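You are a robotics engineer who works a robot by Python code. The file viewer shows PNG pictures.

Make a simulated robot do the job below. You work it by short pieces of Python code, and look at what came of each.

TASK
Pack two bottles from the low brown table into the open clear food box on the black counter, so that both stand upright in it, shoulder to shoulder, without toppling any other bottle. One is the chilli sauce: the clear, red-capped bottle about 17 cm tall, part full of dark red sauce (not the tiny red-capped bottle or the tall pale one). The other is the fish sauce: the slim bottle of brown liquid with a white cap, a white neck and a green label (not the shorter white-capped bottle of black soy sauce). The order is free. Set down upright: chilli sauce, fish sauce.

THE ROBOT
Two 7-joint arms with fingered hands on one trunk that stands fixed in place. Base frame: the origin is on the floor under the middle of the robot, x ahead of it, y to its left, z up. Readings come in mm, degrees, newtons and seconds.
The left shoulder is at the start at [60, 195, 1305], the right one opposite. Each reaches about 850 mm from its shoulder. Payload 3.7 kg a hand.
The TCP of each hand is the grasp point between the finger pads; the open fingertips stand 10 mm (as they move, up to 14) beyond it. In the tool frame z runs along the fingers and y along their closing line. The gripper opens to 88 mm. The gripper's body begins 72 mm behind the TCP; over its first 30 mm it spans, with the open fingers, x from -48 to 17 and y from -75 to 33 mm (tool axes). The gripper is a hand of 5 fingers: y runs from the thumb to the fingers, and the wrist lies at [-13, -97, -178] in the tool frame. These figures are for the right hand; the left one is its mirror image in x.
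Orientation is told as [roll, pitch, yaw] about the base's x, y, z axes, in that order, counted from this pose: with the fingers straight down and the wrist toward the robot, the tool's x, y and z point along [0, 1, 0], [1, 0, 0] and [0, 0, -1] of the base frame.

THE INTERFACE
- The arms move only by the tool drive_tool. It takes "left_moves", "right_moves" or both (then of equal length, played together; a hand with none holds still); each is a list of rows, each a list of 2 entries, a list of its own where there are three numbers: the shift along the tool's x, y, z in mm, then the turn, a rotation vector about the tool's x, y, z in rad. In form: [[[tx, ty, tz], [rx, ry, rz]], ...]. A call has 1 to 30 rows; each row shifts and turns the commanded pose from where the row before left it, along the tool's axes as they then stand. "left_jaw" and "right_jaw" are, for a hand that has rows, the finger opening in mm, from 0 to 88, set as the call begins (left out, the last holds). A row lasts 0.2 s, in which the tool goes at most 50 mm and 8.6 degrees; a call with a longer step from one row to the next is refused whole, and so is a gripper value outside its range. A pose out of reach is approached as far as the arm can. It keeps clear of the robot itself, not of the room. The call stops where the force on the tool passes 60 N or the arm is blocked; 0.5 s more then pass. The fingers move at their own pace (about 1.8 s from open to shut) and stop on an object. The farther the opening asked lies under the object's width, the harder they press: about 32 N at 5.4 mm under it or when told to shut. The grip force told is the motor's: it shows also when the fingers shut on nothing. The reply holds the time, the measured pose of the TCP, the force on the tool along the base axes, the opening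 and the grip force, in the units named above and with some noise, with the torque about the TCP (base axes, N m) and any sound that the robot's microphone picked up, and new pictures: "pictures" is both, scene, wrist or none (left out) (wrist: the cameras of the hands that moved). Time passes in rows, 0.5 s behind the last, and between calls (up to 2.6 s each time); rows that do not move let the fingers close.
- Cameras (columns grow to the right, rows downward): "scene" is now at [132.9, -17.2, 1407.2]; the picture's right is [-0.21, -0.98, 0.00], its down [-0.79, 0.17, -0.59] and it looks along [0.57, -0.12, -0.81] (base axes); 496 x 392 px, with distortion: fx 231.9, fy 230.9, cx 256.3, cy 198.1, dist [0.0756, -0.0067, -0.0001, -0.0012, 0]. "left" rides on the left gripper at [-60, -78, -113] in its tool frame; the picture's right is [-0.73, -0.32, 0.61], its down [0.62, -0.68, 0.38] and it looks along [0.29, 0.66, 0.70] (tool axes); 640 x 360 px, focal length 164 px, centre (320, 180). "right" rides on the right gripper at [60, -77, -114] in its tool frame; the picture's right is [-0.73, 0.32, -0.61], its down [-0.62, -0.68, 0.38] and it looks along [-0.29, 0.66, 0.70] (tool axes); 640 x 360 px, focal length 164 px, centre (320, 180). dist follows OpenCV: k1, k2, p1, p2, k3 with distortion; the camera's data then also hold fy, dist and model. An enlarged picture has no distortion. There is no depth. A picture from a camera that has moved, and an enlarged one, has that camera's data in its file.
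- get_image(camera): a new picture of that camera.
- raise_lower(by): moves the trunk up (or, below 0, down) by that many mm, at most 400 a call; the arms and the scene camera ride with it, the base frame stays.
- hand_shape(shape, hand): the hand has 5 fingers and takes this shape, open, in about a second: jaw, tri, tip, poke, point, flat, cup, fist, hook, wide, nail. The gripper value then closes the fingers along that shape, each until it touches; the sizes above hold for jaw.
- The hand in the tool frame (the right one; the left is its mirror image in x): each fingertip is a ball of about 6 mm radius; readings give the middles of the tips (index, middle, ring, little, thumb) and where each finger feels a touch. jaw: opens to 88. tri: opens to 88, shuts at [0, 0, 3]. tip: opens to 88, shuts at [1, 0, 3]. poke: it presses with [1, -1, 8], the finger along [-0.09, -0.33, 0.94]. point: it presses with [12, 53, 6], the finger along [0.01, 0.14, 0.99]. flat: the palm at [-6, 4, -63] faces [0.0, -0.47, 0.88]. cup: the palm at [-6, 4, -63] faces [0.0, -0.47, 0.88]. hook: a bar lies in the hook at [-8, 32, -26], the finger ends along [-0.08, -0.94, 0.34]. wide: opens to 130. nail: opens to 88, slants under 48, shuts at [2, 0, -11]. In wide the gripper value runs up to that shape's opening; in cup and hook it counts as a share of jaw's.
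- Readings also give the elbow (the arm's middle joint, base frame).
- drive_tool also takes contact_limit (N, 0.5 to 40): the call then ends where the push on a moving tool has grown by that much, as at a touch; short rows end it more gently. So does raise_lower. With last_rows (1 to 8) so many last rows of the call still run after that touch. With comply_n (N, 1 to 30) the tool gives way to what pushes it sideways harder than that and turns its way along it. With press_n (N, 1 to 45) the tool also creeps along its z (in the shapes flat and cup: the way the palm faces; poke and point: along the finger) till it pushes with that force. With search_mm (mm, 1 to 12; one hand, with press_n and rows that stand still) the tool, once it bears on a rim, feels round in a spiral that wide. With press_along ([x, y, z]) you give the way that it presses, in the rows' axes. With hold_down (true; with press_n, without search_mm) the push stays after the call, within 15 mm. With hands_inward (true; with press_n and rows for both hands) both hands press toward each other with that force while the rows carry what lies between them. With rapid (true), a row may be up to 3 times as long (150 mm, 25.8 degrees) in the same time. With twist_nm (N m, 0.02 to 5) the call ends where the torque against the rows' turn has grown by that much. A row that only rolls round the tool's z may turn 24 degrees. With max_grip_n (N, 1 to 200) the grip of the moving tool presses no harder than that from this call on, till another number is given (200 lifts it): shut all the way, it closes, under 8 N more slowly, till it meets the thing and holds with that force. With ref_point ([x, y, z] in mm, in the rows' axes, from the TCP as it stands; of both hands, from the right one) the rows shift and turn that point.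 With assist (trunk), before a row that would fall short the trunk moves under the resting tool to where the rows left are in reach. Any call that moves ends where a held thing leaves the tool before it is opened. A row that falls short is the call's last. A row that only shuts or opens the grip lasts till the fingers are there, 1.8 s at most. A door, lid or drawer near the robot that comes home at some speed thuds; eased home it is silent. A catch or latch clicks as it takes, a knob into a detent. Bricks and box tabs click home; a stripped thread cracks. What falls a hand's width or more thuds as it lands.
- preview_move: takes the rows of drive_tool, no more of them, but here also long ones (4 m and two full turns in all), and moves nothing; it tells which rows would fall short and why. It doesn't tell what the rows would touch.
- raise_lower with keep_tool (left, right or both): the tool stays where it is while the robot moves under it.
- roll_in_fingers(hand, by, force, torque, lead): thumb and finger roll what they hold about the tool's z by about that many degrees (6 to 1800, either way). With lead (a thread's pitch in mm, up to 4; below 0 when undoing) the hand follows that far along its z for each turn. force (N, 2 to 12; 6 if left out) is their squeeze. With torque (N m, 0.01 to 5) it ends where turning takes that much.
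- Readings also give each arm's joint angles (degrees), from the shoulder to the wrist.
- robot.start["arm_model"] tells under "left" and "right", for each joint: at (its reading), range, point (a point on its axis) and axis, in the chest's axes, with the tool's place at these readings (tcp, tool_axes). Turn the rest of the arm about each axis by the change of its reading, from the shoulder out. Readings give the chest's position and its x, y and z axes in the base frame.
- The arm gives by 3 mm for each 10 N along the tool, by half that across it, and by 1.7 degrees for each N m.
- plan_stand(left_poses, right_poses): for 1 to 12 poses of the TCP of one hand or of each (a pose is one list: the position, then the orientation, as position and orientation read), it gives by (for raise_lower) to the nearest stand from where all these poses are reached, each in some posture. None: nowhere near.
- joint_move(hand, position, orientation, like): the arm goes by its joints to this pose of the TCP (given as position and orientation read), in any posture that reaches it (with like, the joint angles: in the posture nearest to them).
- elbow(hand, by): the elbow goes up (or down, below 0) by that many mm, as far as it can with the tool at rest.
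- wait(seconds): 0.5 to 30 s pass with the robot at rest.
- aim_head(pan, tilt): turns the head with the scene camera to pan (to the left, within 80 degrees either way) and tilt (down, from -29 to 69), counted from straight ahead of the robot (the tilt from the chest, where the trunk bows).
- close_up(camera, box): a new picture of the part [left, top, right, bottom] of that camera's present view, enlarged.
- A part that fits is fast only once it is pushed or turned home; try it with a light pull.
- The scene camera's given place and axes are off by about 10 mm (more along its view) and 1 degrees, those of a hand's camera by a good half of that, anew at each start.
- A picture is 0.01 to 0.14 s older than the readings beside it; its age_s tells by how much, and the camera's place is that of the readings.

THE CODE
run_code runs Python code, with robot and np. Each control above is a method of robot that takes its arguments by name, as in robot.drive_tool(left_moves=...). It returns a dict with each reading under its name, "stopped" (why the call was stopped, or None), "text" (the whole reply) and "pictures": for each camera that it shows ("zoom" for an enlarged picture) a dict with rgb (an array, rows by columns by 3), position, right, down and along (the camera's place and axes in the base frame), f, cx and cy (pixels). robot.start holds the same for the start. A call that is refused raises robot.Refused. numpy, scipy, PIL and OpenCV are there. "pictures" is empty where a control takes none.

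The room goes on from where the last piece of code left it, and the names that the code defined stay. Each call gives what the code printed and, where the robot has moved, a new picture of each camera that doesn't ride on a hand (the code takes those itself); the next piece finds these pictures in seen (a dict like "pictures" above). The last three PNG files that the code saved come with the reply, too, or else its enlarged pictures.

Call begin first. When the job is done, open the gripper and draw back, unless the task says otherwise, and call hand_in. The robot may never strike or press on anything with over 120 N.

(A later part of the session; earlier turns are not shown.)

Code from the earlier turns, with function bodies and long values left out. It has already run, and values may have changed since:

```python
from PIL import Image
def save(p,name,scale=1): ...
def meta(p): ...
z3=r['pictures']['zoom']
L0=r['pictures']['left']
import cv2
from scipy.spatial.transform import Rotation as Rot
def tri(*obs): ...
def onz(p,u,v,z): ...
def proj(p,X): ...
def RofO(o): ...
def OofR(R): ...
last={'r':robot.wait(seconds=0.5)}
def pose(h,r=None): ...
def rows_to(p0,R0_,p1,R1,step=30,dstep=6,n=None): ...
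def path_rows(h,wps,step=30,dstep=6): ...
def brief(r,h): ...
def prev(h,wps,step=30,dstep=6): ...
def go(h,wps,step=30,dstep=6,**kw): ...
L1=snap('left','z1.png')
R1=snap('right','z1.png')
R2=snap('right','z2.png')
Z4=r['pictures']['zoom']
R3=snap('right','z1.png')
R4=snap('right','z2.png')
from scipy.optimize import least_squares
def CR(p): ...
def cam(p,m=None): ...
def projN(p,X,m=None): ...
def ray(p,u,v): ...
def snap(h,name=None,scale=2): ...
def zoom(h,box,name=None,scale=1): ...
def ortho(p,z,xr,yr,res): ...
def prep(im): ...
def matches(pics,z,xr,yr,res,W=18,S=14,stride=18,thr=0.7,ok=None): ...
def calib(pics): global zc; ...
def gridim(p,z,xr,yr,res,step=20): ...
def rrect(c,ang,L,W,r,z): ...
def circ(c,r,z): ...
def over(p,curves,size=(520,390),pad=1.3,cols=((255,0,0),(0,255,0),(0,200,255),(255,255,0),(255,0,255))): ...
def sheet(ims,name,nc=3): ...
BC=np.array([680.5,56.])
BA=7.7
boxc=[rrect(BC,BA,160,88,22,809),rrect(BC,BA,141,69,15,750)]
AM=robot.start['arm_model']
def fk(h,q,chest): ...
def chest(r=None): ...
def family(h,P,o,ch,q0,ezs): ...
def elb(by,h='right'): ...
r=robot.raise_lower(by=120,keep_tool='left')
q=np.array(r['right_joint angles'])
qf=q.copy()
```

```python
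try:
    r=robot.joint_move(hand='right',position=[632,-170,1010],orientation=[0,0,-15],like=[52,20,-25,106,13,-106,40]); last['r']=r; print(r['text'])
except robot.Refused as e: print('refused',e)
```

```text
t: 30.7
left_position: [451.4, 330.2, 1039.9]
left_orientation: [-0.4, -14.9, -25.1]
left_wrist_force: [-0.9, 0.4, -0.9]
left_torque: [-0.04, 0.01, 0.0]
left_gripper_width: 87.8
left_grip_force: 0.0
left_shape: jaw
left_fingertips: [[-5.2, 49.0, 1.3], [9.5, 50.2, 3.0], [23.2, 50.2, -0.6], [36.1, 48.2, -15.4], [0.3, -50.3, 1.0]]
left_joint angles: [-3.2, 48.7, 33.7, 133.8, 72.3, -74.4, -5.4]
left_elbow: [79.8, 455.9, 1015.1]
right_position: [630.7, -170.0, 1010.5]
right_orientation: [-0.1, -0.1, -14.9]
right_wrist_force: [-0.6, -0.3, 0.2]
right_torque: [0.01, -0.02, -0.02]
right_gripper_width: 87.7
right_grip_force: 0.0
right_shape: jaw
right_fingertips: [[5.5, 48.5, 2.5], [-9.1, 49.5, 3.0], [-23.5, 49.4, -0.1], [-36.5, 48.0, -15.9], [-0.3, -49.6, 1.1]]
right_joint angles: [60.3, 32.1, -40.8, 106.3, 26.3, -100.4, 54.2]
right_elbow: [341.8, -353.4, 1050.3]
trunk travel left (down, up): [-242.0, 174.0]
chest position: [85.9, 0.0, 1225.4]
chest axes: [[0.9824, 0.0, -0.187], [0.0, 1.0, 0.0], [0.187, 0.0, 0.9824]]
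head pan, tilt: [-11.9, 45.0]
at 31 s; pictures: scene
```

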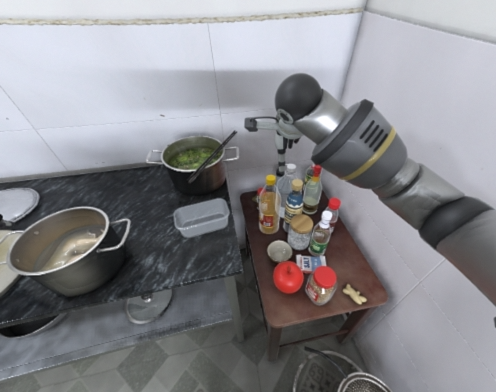

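```python
for P,o in (([726,-426,880],[0,0,-25]),([726,-426,800],[0,0,-25])):
    family('right',np.array(P),o,chest(),last['r']['right_joint angles'],(1050,1000,950))
go('right',[([660,-270,920],[0,0,-25])]); R6=snap('right')
if last['r']['right_elbow'][1]>-415:
    go('right',[([680,-340,880],[0,0,-25])]); R7=snap('right','z1.png')
```

```text
err 0.0 q [ 57.  36. -28.  59.  27. -62.  29.] elbow [ 325. -380. 1050.] wrist [ 633. -396. 1058.]
  err 0.0 q [ 55.  15.  15.  59.  -3. -67.   4.] elbow [ 348. -288. 1011.] wrist [ 633. -396. 1058.]
  err 0.2 q [ 55.  15.  15.  59.  -3. -67.   4.] elbow [ 348. -287. 1011.] wrist [ 633. -396. 1058.]
  err 0.0 q [ 59.  35. -43.  45.  33. -47.  33.] elbow [ 334. -368. 1050.] wrist [ 633. -396.  978.]
  err 0.0 q [ 54.  15.  15.  45.  -3. -53.   5.] elbow [ 346. -287. 1009.] wrist [ 633. -396.  978.]
  err 0.2 q [ 54.  15.  15.  45.  -3. -53.   5.] elbow [ 346. -287. 1008.] wrist [ 633. -396.  978.]
t 32.2 stopped None {'position': [661.8, -269.5, 918.9], 'orientation': [0.3, 0.4, -25.1], 'wrist_force': [-0.4, 0.8, 0.7], 'torque': [-0.04, 0.0, 0.0], 'gripper_width': 87.7, 'grip_force': 0.1, 'joint angles': [51.7, 37.6, -37.5, 93.6, 22.3, -85.1, 54.8], 'elbow': [302.6, -384.1, 1030.5]}
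t 33.2 stopped None {'position': [680.2, -339.6, 880.3], 'orientation': [-0.2, -0.3, -24.9], 'wrist_force': [0.1, 0.0, 0.8], 'torque': [-0.03, -0.01, 0.04], 'gripper_width': 87.7, 'grip_force': 0.0, 'joint angles': [50.0, 40.4, -35.5, 82.4, 24.4, -72.5, 48.0], 'elbow': [291.9, -396.0, 1032.7]}
at 33 s; pictures: scene, z1.png
```

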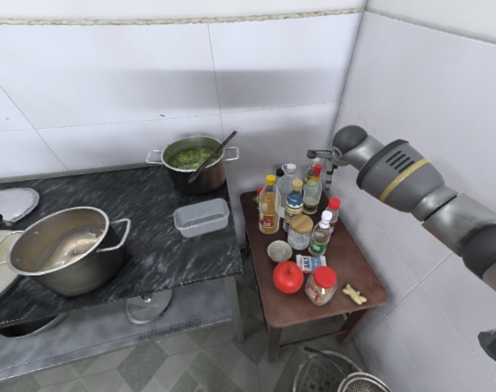

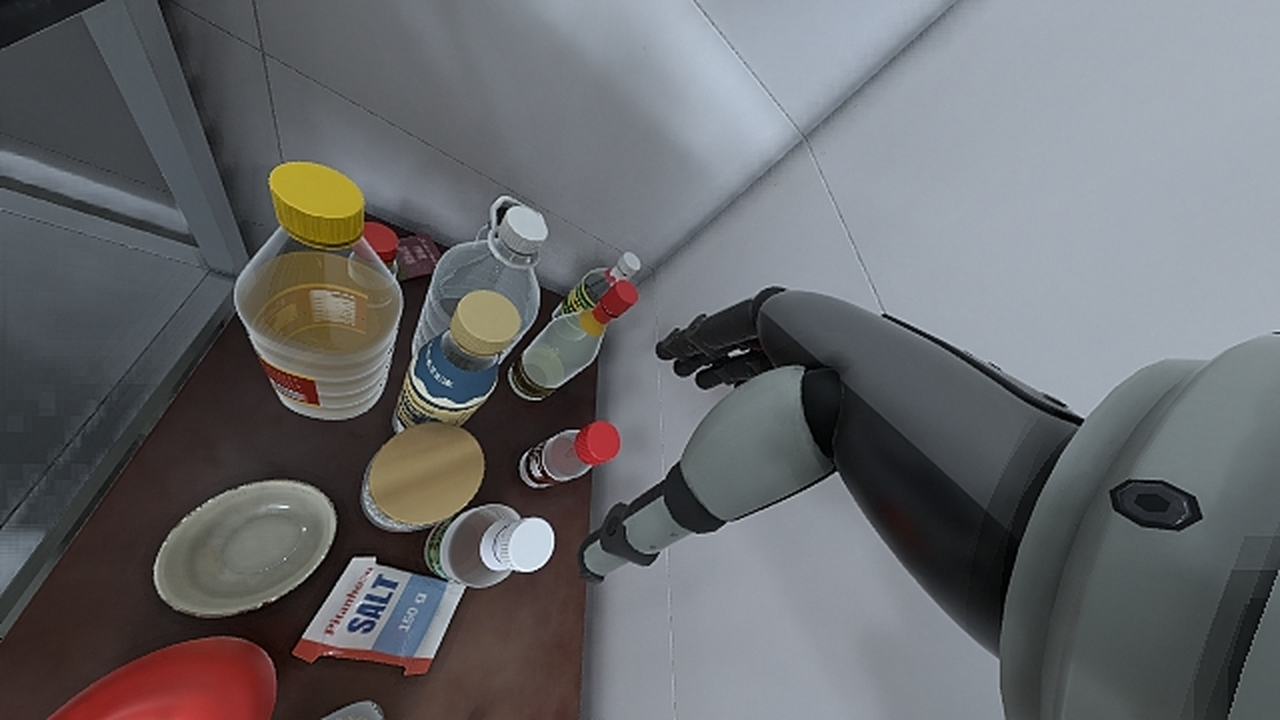

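```python
ZA=zoom('right',[200,195,320,305])
ZS=zoom('scene',[295,190,360,262])
go('right',[([660,-410,850],[0,0,-25])])
R8=snap('right'); 
uv=projN(R8,np.array([[636,-345,751],[726,-426,703],[636,-345,545],[726,-426,545]])); lo=uv.min(0)-35; hi=uv.max(0)+35
ZB=zoom('right',[lo[0],lo[1],hi[0],hi[1]])
ZL=zoom('left',list(projN(snap('left'),[[680,-385,650]])[0].repeat(2)[[0,2,1,3]]+[-45,-40,45,40]))
save(ZA,'z1.png',2); save(ZB,'z2.png',2); save(ZS,'z3.png',2)
```

```text
t 34.3 stopped None {'position': [658.6, -412.9, 850.7], 'orientation': [-0.3, -0.3, -24.9], 'wrist_force': [1.4, -1.0, 0.3], 'torque': [-0.02, -0.05, 0.0], 'gripper_width': 87.7, 'grip_force': 0.0, 'joint angles': [44.9, 47.3, -33.8, 79.0, 29.7, -62.7, 44.2], 'elbow': [260.5, -427.4, 1041.6]}
at 34 s; pictures: scene, z1.png, z2.png, z3.png
```

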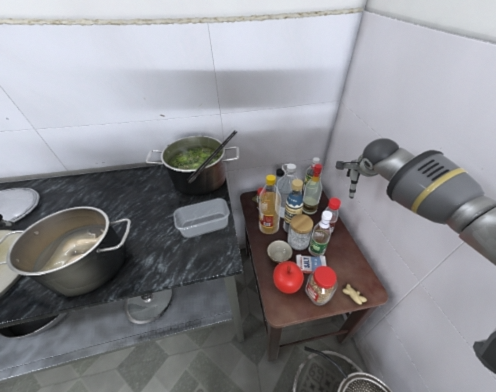

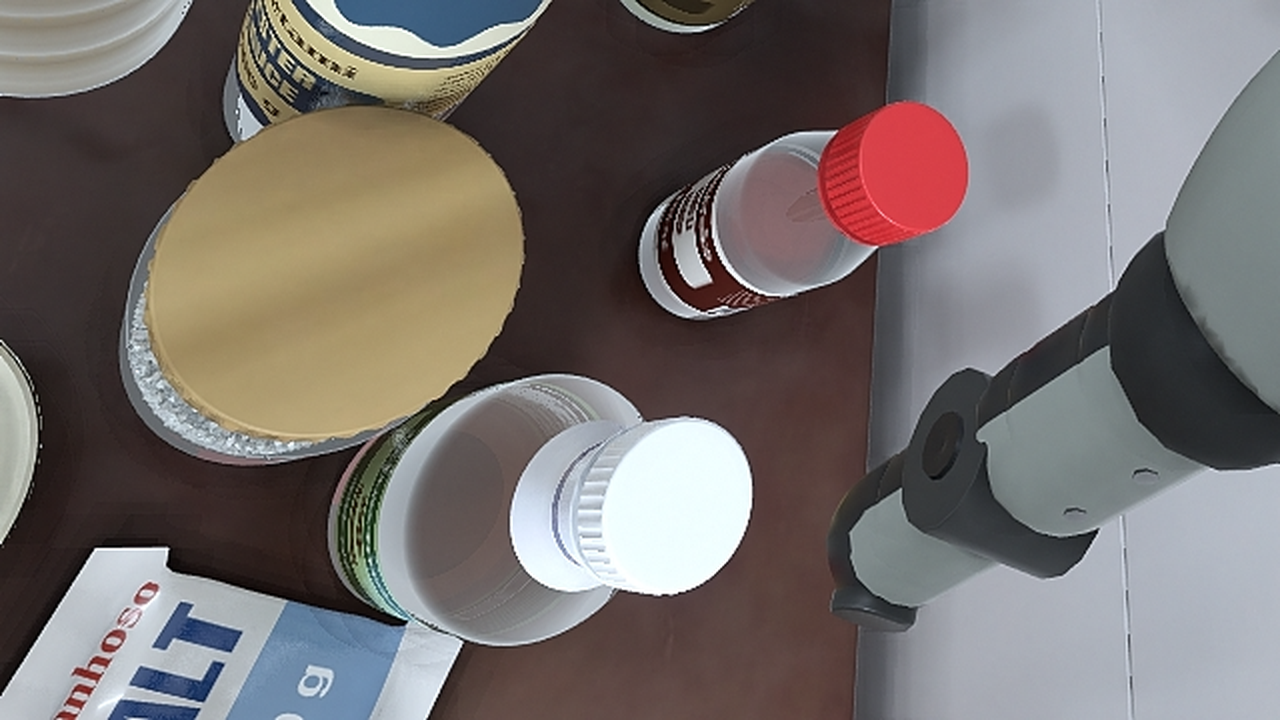

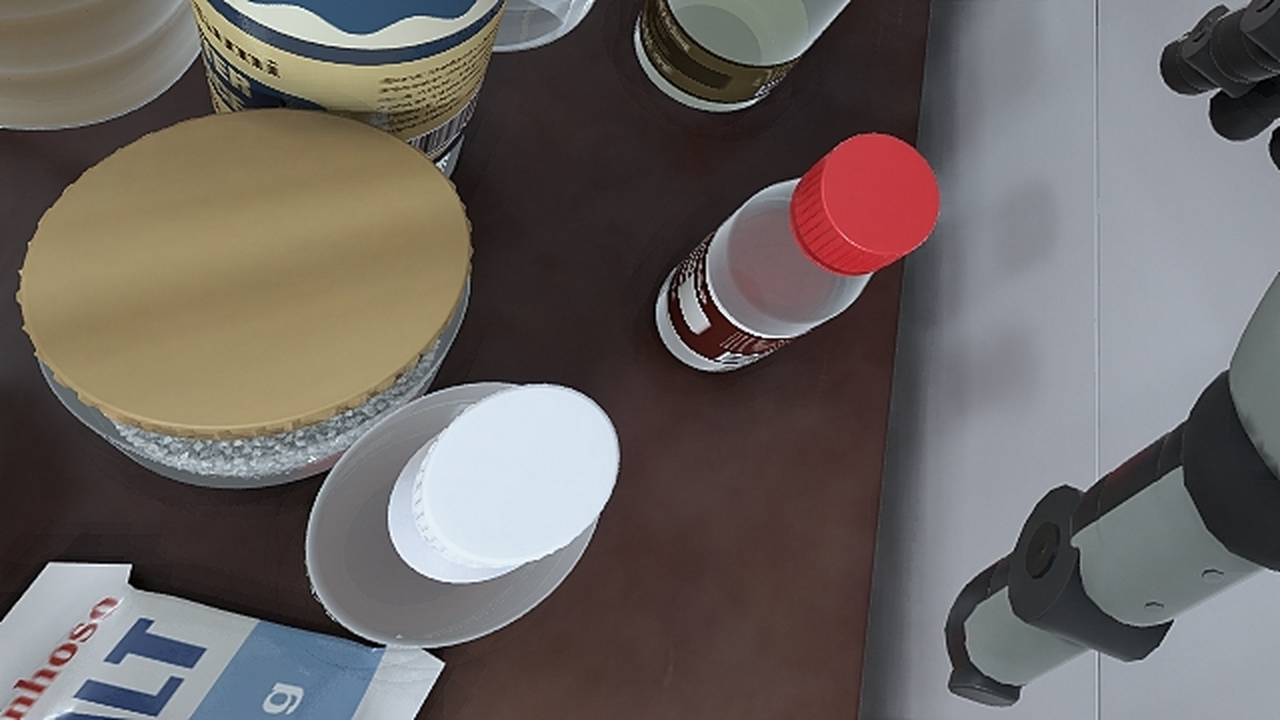

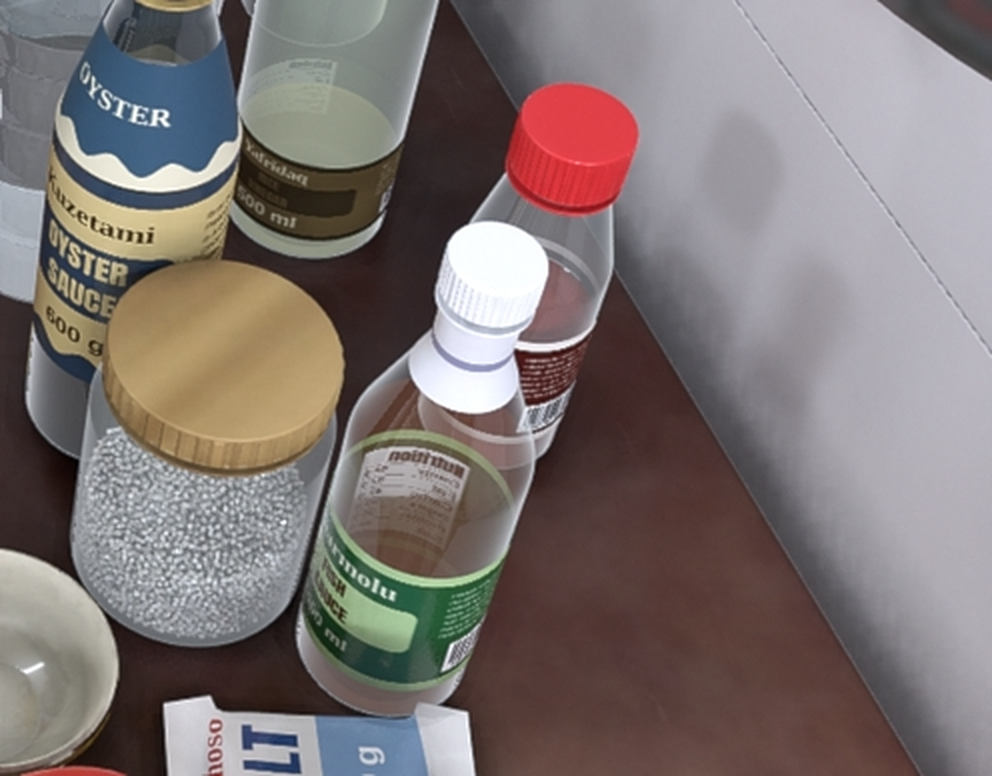

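```python
def fitcirc(obs,x0,fixz=None):
    def res(x):
        z=x[2] if fixz is None else fixz; e=[]
        for p,pts in obs:
            for u,v in pts:
                o,d=ray(p,u/2,v/2); q=o+d*(z-o[2])/d[2]; e.append(np.hypot(q[0]-x[0],q[1]-x[1])-x[3])
        return np.array(e)
    so=least_squares(res,x0); print(np.round(so.x,1),'rms',round(so.fun.std(),2)); return so.x
ch_top=fitcirc([(ZA,[(908,101),(968,172),(925,230),(859,166),(950,120)]),(ZB,[(877,133),(940,200),(890,256),(824,192),(922,152)]),(ZS,[(577,83),(638,130),(585,168),(521,118)])],[726,-426,703,19])
fi_top=fitcirc([(ZA,[(686,418),(752,490),(665,595),(603,520),(730,555)]),(ZB,[(545,384),(620,455),(500,567),(425,490),(590,520)]),(ZS,[(497,221),(547,262),(494,298),(442,258)])],[636,-345,751,15])
ch_bot=fitcirc([(ZA,[(640,258),(655,212),(660,300),(700,319)]),(ZB,[(657,310),(670,272),(680,355),(720,371)])],[726,-426,540,25],fixz=540)
fi_bot=fitcirc([(ZS,[(297,635),(320,685),(380,715),(440,703)]),(z3,[(328,630),(350,680),(405,707),(465,690)])],[636,-345,540,30],fixz=540)
cc=ch_top[:2]; fc=fi_top[:2]
cur=[circ(cc,ch_top[3],ch_top[2]),circ(cc,ch_top[3],ch_top[2]-22),circ(cc,25,538),circ(cc,25,640)]
cur2=[circ(fc,fi_top[3],fi_top[2]),circ(fc,fi_top[3],fi_top[2]-18),circ(fc,29,538),circ(fc,29,670)]
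sheet([over(p,cur) for p in (ZA,ZB,ZS,ZL,R2,L1)],'z1.png'); sheet([over(p,cur2) for p in (ZA,ZB,ZS,ZL,R2,L0)],'z2.png')
print(tri((ZA,84,274),(ZB,65,282),(ZS,104,348)))
```

```text
[ 732.4 -433.7  694.4   20.8] rms 0.81
[ 638.8 -348.6  747.5   15.7] rms 0.93
[ 729.5 -430.4  540.    27.9] rms 0.87
[ 633.8 -345.7  536.8   31. ] rms 0.56
(array([ 628. , -277. ,  535.4]), [1.1, 1.2, 0.3])
at 34 s; pictures: z1.png, z2.png
```

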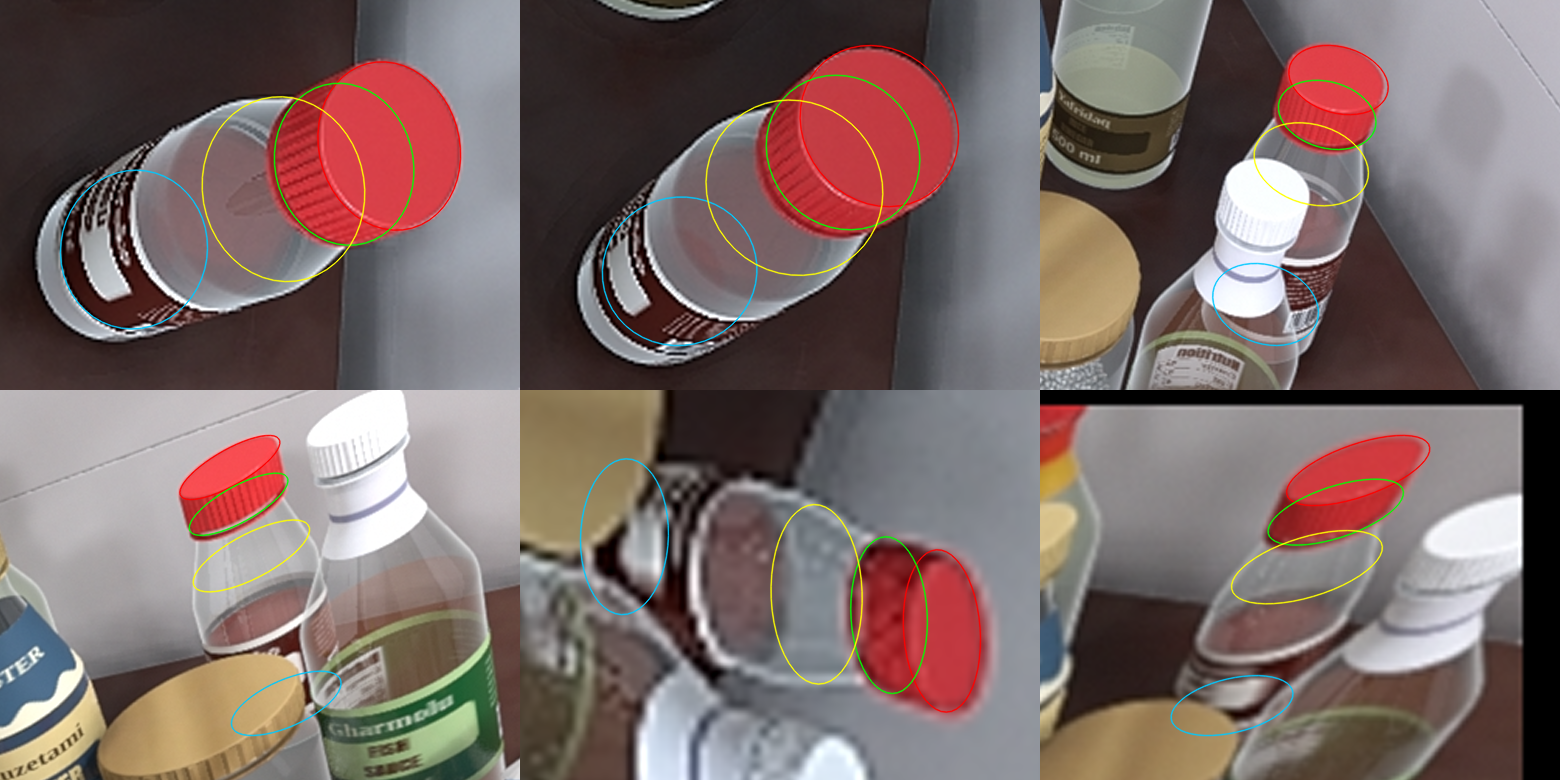

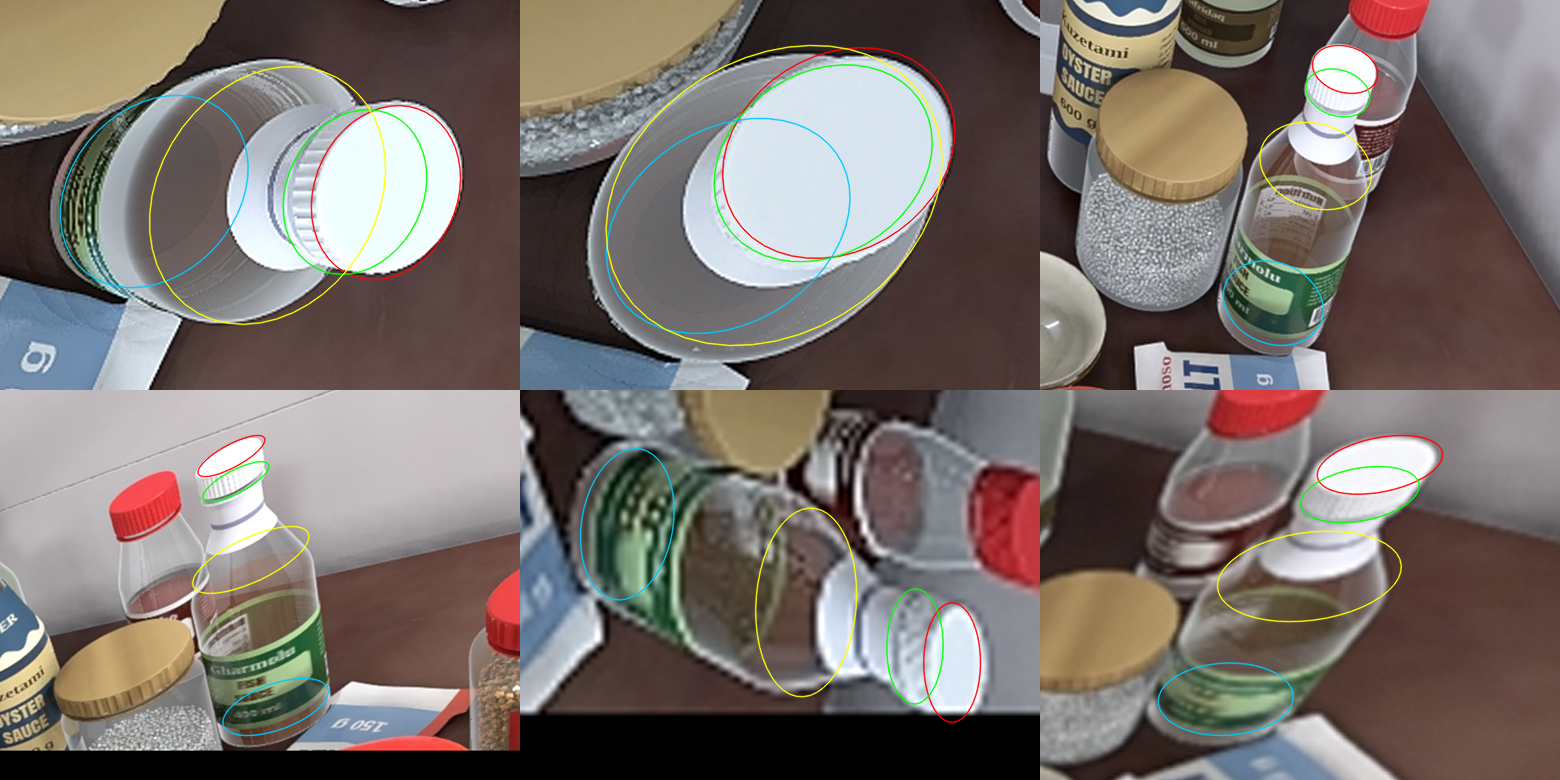

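```python
r=robot.hand_shape(shape='tri',hand='right'); last['r']=r; print(r['right_fingertips'])
go('right',[([732,-433,860],[0,0,-25])],right_jaw=66); print(last['r']['right_fingertips'])
r=robot.raise_lower(by=-80,keep_tool='left'); last['r']=r; brief(r,'right'); brief(r,'left'); print(chest(), r['right_fingertips'])
R9=snap('right','z1.png')
prev('right',[([732,-433,684],[0,0,-25])])
```

```text
[[6.7, 49.3, 2.4], [-6.9, 49.3, 2.9], [-21.4, -5.8, -44.6], [-30.4, -6.8, -48.0], [-0.3, -49.6, 1.1]]
t 36.3 stopped None {'position': [730.8, -429.6, 859.5], 'orientation': [0.2, 0.3, -24.9], 'wrist_force': [-0.7, 0.4, 0.6], 'torque': [0.02, 0.03, 0.0], 'gripper_width': 65.3, 'grip_force': 0.1, 'joint angles': [60.4, 36.6, -35.5, 51.8, 31.9, -56.6, 30.2], 'elbow': [335.4, -378.4, 1059.7]}
[[6.5, 37.8, 4.6], [-6.6, 38.5, 3.4], [-20.8, -6.2, -47.3], [-30.8, -7.0, -52.9], [0.8, -36.2, 3.8]]
t 38.2 stopped None {'position': [732.5, -431.6, 779.4], 'orientation': [0.2, 0.2, -25.0], 'wrist_force': [-0.1, 0.4, 0.5], 'torque': [0.03, -0.02, 0.0], 'gripper_width': 66.6, 'grip_force': 0.1, 'joint angles': [54.7, 37.4, -13.0, 76.0, 22.9, -68.3, 28.2], 'elbow': [334.3, -395.0, 921.1]}
t 38.2 stopped None {'position': [451.2, 328.7, 1041.8], 'orientation': [-0.3, -15.1, -25.2], 'wrist_force': [-0.5, 0.0, 0.7], 'torque': [-0.01, 0.02, 0.01], 'gripper_width': 87.8, 'grip_force': 0.0, 'joint angles': [4.7, 53.9, 57.0, 142.4, 88.9, -83.6, 2.9], 'elbow': [128.4, 480.2, 967.7]}
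(array([ 153.4,    0.6, 1147.5]), array([[ 0.9099,  0.    ,  0.4149],
       [ 0.    ,  1.    , -0.0001],
       [-0.4149,  0.0001,  0.9099]])) [[6.5, 37.8, 4.6], [-7.7, 39.1, 3.3], [-20.8, -6.2, -47.3], [-31.9, -7.2, -52.1], [0.2, -38.4, 3.6]]
every row is in reach
right fingertips at the last pose, as now bent (base frame): [[769.0, -442.0, 680.0], [764.0, -455.0, 681.0], [717.0, -449.0, 731.0], [712.0, -458.0, 736.0], [696.0, -416.0, 681.0]]
at 38 s; pictures: scene, z1.png
```

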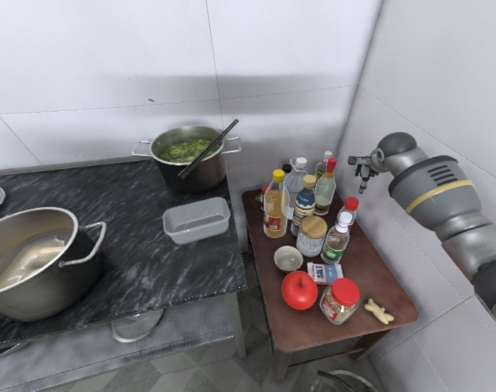

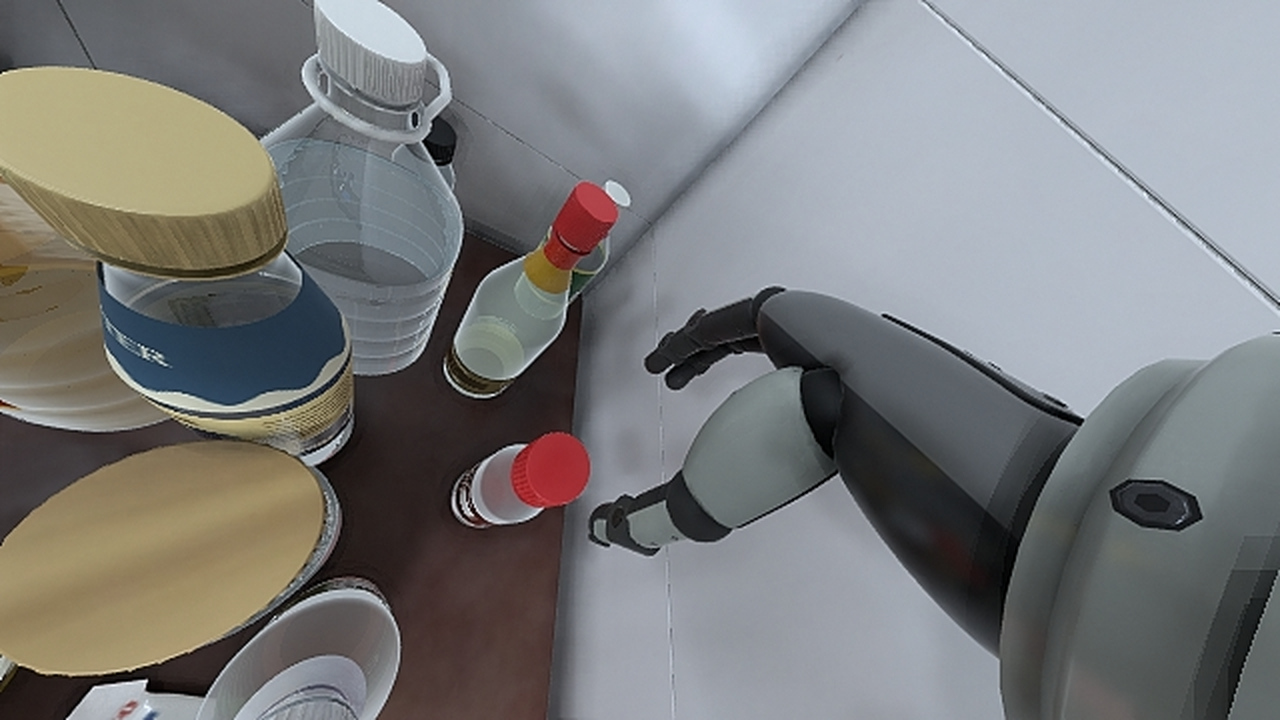

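```python
def settle(t=0.5):
    last['r']=robot.wait(seconds=t); return last['r']
settle(); go('right',[([732,-433,730],[0,0,-25])],step=15); settle(); brief(last['r'],'right')
ZC=zoom('right',[255,165,375,295]); 
def tips(h='right'):
    p,R=pose(h); return np.array(last['r'][h+'_fingertips'])@R.T+p
def ball(p,c,r):
    o,_=cam(p); d=(c-o)/np.linalg.norm(c-o); a=np.cross(d,[0,0,1.]); a/=np.linalg.norm(a); b=np.cross(d,a); t=np.linspace(0,2*np.pi,30)
    return c+r*(np.outer(np.cos(t),a)+np.outer(np.sin(t),b))
T=tips(); print(np.round(T))
sheet([over(ZC,[circ(cc,ch_top[3],ch_top[2]),ball(ZC,T[0],6),ball(ZC,T[1],6),ball(ZC,T[4],6)],size=(1000,800),pad=1.2)],'z1.png',1)
save(ZC,'z2.png',2)
ZD=zoom('scene',[315,150,405,240],'z3.png',2)
```

```text
t 39.9 stopped None {'position': [731.7, -432.3, 729.7], 'orientation': [0.2, 0.3, -25.0], 'wrist_force': [0.5, 0.6, 0.3], 'torque': [0.01, -0.02, -0.01], 'gripper_width': 66.6, 'grip_force': 0.1, 'joint angles': [53.4, 34.9, -13.9, 69.3, 21.1, -60.7, 27.6], 'elbow': [333.5, -381.3, 910.3]}
t 40.4 stopped None {'position': [731.5, -432.4, 729.9], 'orientation': [0.2, 0.3, -25.0], 'wrist_force': [-1.0, 0.2, -1.0], 'mean force': [0.34, -0.21, 0.06], 'torque': [0.0, 0.03, 0.0], 'gripper_width': 66.6, 'grip_force': 0.1, 'joint angles': [53.3, 34.9, -13.8, 69.3, 21.1, -60.8, 27.6], 'elbow': [333.5, -381.3, 910.3]}
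[[ 768. -442.  725.]
 [ 764. -456.  726.]
 [ 717. -449.  777.]
 [ 712. -459.  782.]
 [ 697. -416.  727.]]
at 40 s; pictures: scene, z1.png, z2.png, z3.png
```

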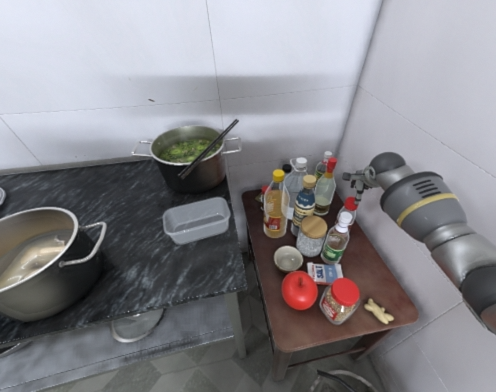

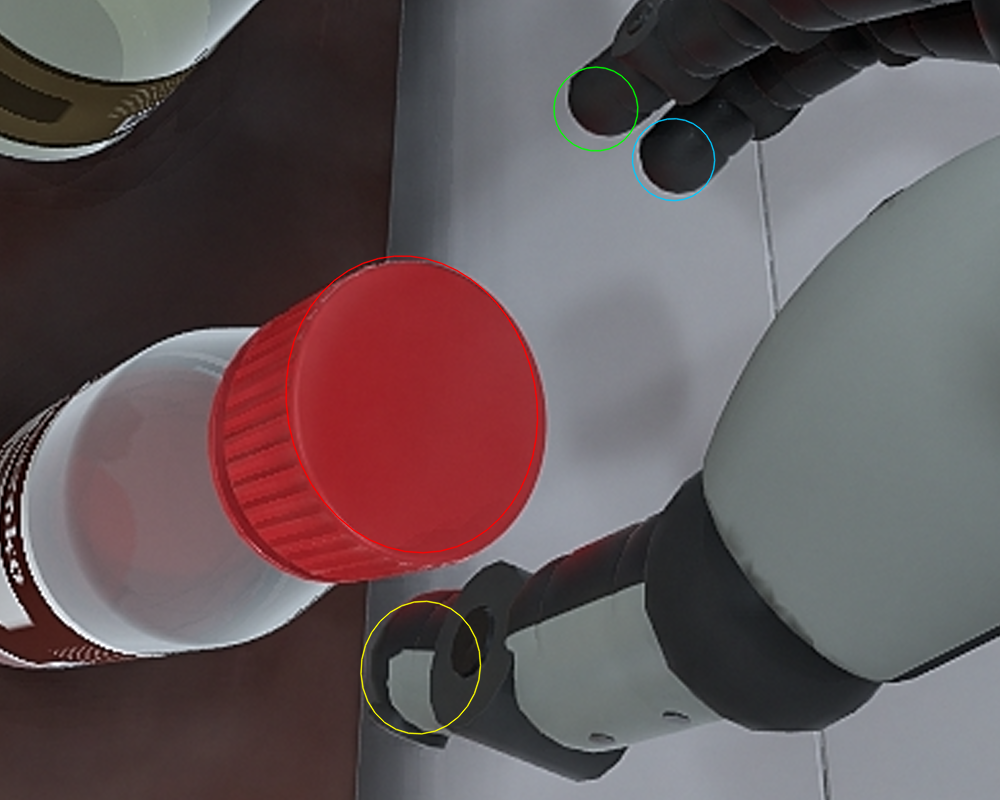

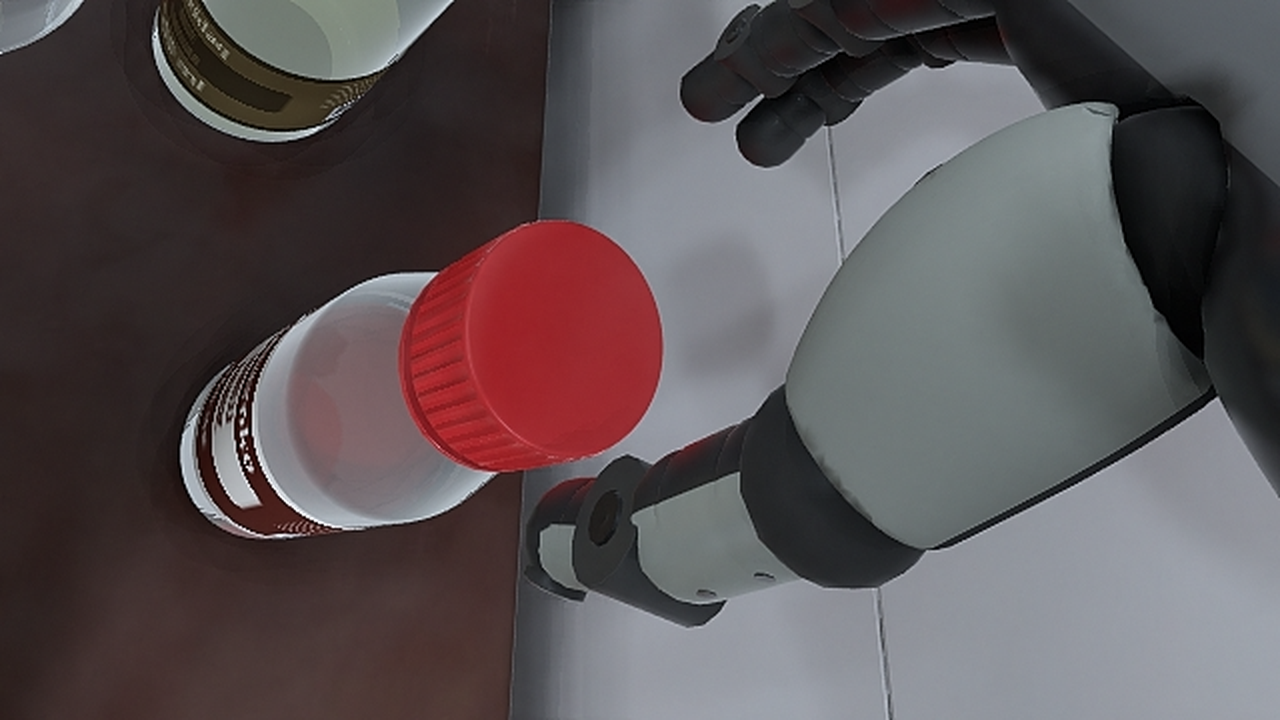

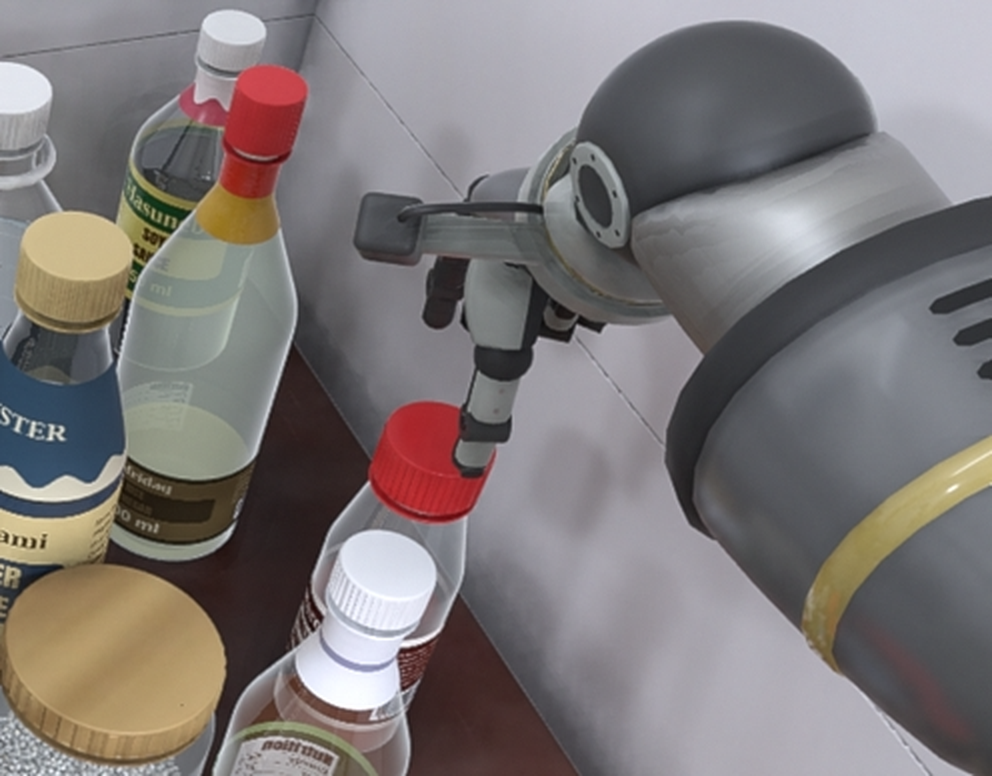

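```python
x=fitcirc([(ZC,[(556,220),(662,345),(570,458),(468,325),(630,425),(620,245)]),(ZA,[(908,101),(968,172),(925,230),(859,166),(950,120)]),(ZS,[(577,83),(638,130),(585,168),(521,118)])],ch_top)
r=go('right',[([731.7,-433.6,684.5],[0,0,-25])],step=8,contact_limit=5); settle(); brief(last['r'],'right')
ZE=zoom('right',[255,165,375,295],'z1.png',2)
```

```text
[ 731.9 -433.6  695.6   20.8] rms 0.94
t 42.7 stopped None {'position': [731.6, -434.9, 684.4], 'orientation': [-0.3, -0.2, -25.0], 'wrist_force': [0.3, -0.2, 0.4], 'torque': [0.01, 0.01, 0.02], 'gripper_width': 66.6, 'grip_force': 0.0, 'joint angles': [53.1, 32.3, -14.7, 61.6, 18.9, -52.9, 27.0], 'elbow': [335.9, -366.2, 903.4]}
t 43.2 stopped None {'position': [731.4, -435.1, 683.9], 'orientation': [-0.3, -0.2, -25.0], 'wrist_force': [0.0, -0.9, 0.7], 'mean force': [-0.42, -0.15, 0.22], 'torque': [0.0, 0.02, 0.02], 'gripper_width': 66.6, 'grip_force': 0.1, 'joint angles': [53.1, 32.3, -14.7, 61.6, 18.9, -52.8, 27.0], 'elbow': [335.9, -366.2, 903.4]}
at 43 s; pictures: scene, z1.png
```

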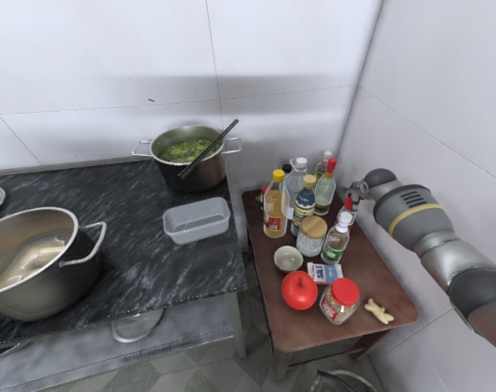

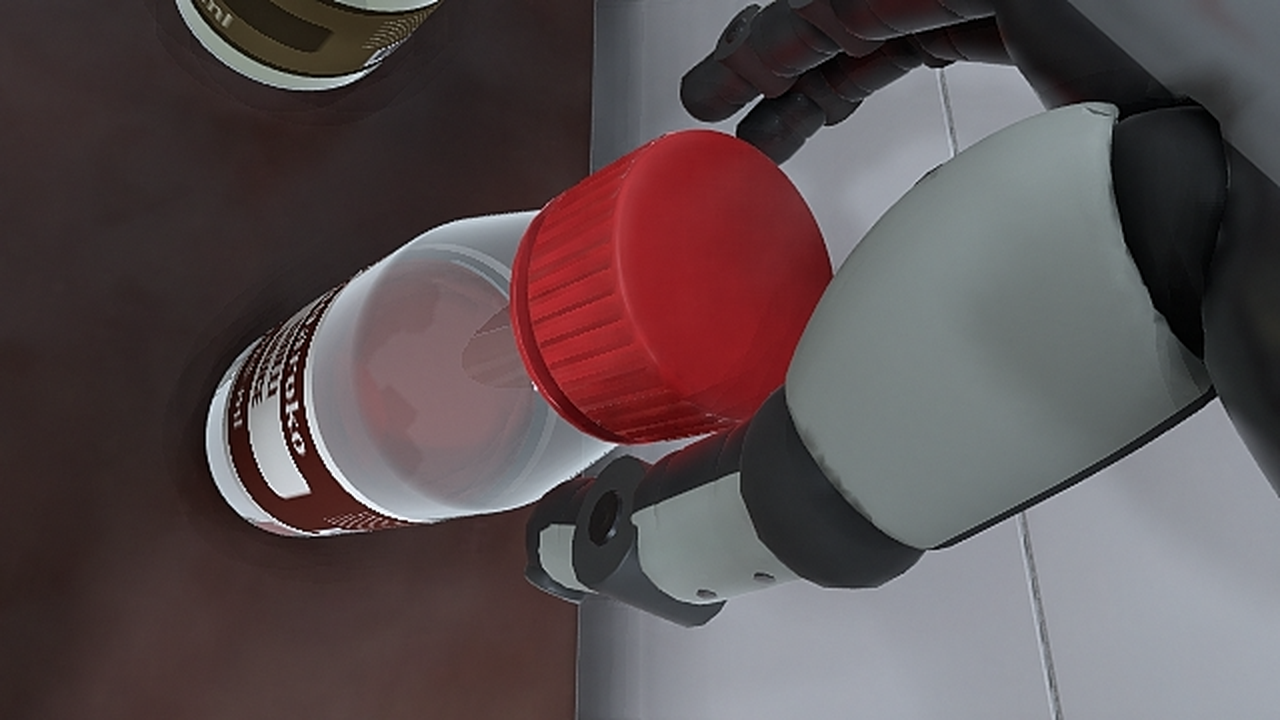

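```python
def shift(d,h='right',n=1,**kw):
    p,R=pose(h); row=[(R.T@np.array(d,float)/n).tolist(),[0,0,0]]
    r=robot.drive_tool(**{h+'_moves':[row]*n},**kw); last['r']=r; brief(r,h); return r
Z=[[0,0,0],[0,0,0]]
def grip(w,n=6,h='right',**kw):
    r=robot.drive_tool(**{h+'_moves':[Z]*n,h+'_jaw':w},**kw); last['r']=r; brief(r,h); print(r[h+'_fingertips']); return r
shift([0.5,1.3,0])
grip(50,3)
r=grip(0,8,max_grip_n=28)
ZE=zoom('right',[255,165,375,295],'z1.png',2)
```

```text
t 43.7 stopped None {'position': [733.6, -433.4, 683.5], 'orientation': [-0.3, -0.2, -25.0], 'wrist_force': [-0.4, -0.1, 0.0], 'torque': [0.0, -0.03, 0.0], 'gripper_width': 66.6, 'grip_force': 0.0, 'joint angles': [53.3, 32.1, -14.8, 61.3, 18.8, -52.8, 27.1], 'elbow': [334.1, -364.1, 899.9]}
t 45.3 stopped None {'position': [733.6, -433.5, 683.6], 'orientation': [-0.3, -0.2, -25.0], 'wrist_force': [-0.5, 0.1, 0.7], 'mean force': [-0.27, -0.12, -0.18], 'torque': [-0.02, -0.01, -0.01], 'gripper_width': 49.8, 'grip_force': 0.1, 'joint angles': [53.3, 32.1, -14.8, 61.3, 18.8, -52.8, 27.1], 'elbow': [334.1, -364.1, 899.9]}
[[6.6, 30.3, 3.1], [-7.3, 30.7, 2.6], [-21.1, -6.3, -46.2], [-30.1, -7.1, -51.3], [0.3, -32.1, 2.2]]
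t 48.0 stopped None {'position': [733.6, -433.4, 683.6], 'orientation': [-0.3, -0.2, -25.0], 'wrist_force': [-0.1, 0.7, 0.2], 'mean force': [-0.13, 0.02, -0.01], 'torque': [0.01, -0.02, 0.03], 'gripper_width': 26.7, 'grip_force': 28.2, 'touch': [[7.1, 17.6, 2.7], [-6.8, 16.6, 2.3], None, None, [0.5, -20.3, 3.2]], 'joint angles': [53.3, 32.1, -14.8, 61.3, 18.8, -52.9, 27.0], 'elbow': [334.1, -364.1, 899.9]}
[[8.1, 21.0, 3.1], [-6.6, 18.8, 3.4], [-20.4, -5.5, -53.9], [-30.9, -5.0, -59.4], [0.9, -24.3, 3.1]]
at 48 s; pictures: scene, z1.png
```

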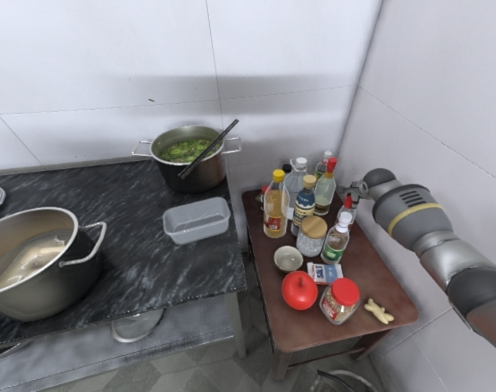

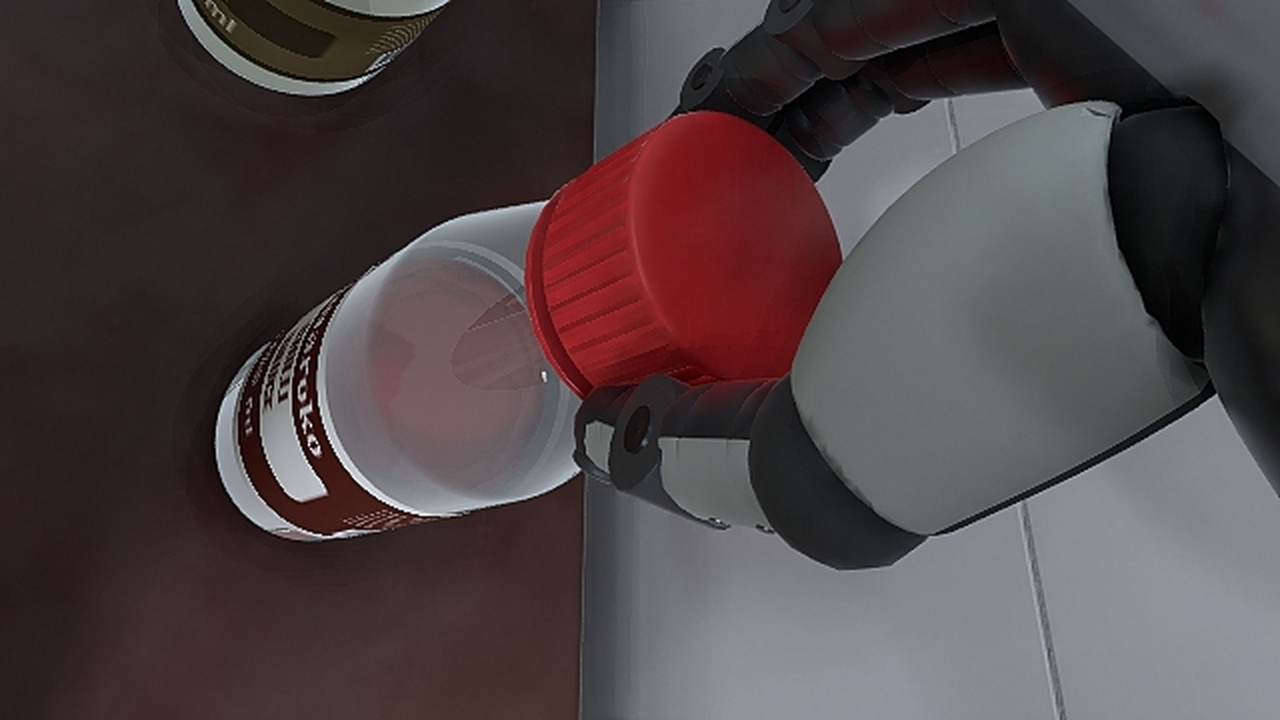

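```python
G_ch=pose('right')
shift([0,0,30],n=5); settle(1); brief(last['r'],'right')
ZF=zoom('right',[255,165,375,295],'z1.png',2)
```

```text
t 49.5 stopped None {'position': [733.1, -432.5, 714.3], 'orientation': [-0.3, -0.2, -25.0], 'wrist_force': [-0.1, -0.1, -2.0], 'torque': [0.0, -0.01, 0.01], 'gripper_width': 24.8, 'grip_force': 28.1, 'touch': [[9.0, 17.3, 3.1], [-6.6, 17.0, 2.7], None, None, [-0.4, -21.3, 3.5]], 'joint angles': [53.0, 33.8, -13.9, 67.0, 19.5, -58.0, 27.6], 'elbow': [330.9, -374.1, 907.2]}
t 50.6 stopped None {'position': [733.3, -432.4, 714.4], 'orientation': [-0.3, -0.2, -25.0], 'wrist_force': [0.1, -0.1, -2.3], 'mean force': [0.08, 0.08, -2.07], 'torque': [0.03, 0.0, 0.01], 'gripper_width': 25.0, 'grip_force': 28.5, 'touch': [[6.0, 18.4, 2.8], [-7.2, 16.1, 3.3], None, None, [1.5, -21.2, 3.4]], 'joint angles': [53.0, 33.8, -13.9, 67.0, 19.6, -58.0, 27.5], 'elbow': [330.9, -374.1, 907.2]}
at 51 s; pictures: scene, z1.png
```

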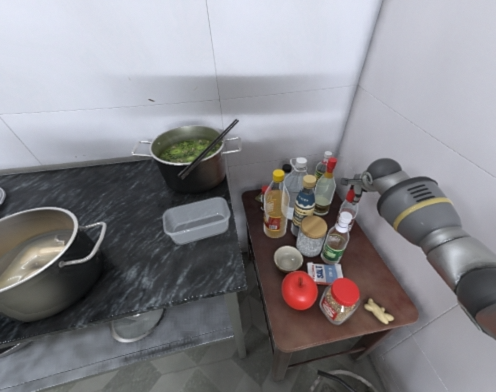

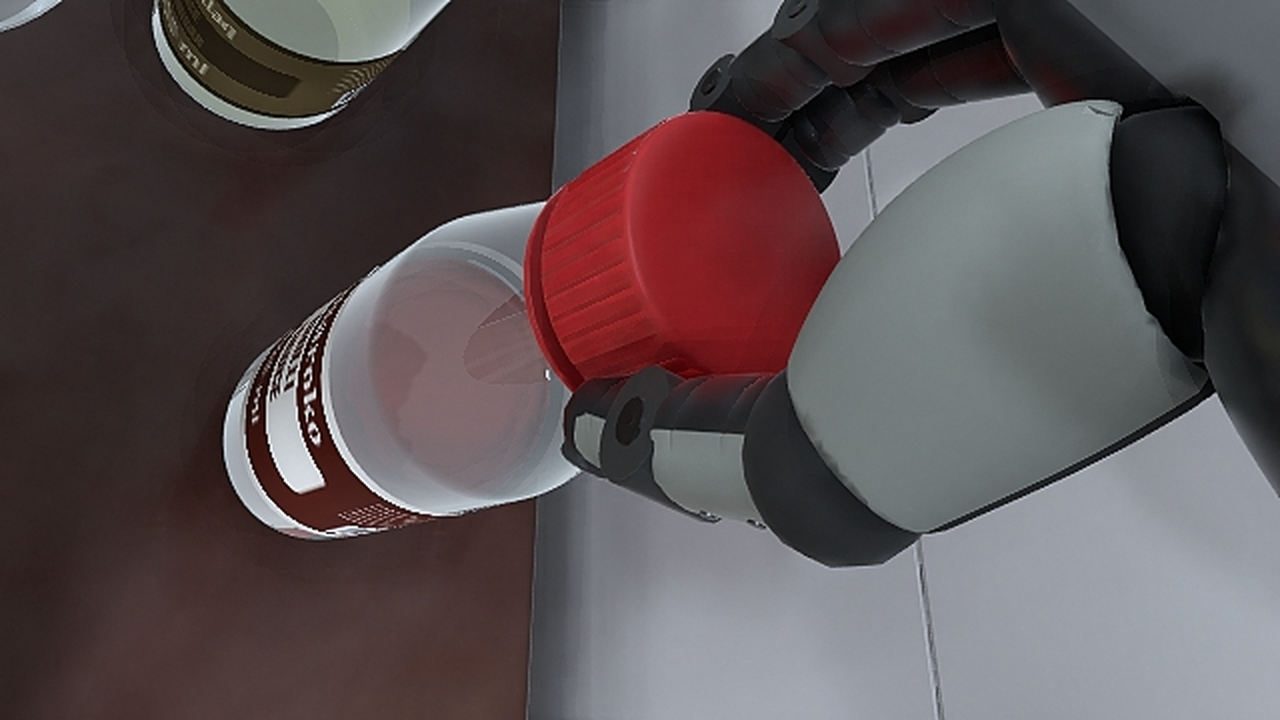

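```python
shift([0,0,90],n=6); settle(1); brief(last['r'],'right'); print(last['r']['right_fingertips'])
ZG=zoom('right',[255,165,375,295],'z1.png',2)
```

```text
t 52.2 stopped None {'position': [733.1, -433.3, 805.3], 'orientation': [-0.2, -0.4, -25.0], 'wrist_force': [-0.1, -1.2, -0.9], 'torque': [0.0, 0.01, 0.0], 'gripper_width': 24.8, 'grip_force': 27.8, 'touch': [[4.4, 18.4, 3.2], [-7.2, 15.1, 3.1], None, None, [-0.4, -20.8, 3.4]], 'joint angles': [55.6, 37.8, -11.7, 78.6, 22.7, -71.5, 27.6], 'elbow': [334.9, -390.9, 922.9]}
t 53.2 stopped None {'position': [733.6, -433.3, 803.6], 'orientation': [-0.2, -0.3, -25.0], 'wrist_force': [0.6, -0.7, -1.5], 'mean force': [0.1, 0.01, -2.14], 'torque': [0.0, -0.03, 0.0], 'gripper_width': 24.9, 'grip_force': 27.9, 'touch': [[5.3, 18.1, 2.4], [-6.8, 16.9, 3.3], None, None, [-1.8, -20.6, 1.7]], 'joint angles': [55.6, 37.8, -11.7, 78.5, 22.7, -71.5, 27.6], 'elbow': [334.9, -390.9, 922.9]}
[[4.8, 20.8, 3.3], [-8.2, 19.9, 3.1], [-20.9, -4.4, -55.0], [-30.9, -5.0, -59.4], [-3.3, -24.1, 1.9]]
at 53 s; pictures: scene, z1.png
```

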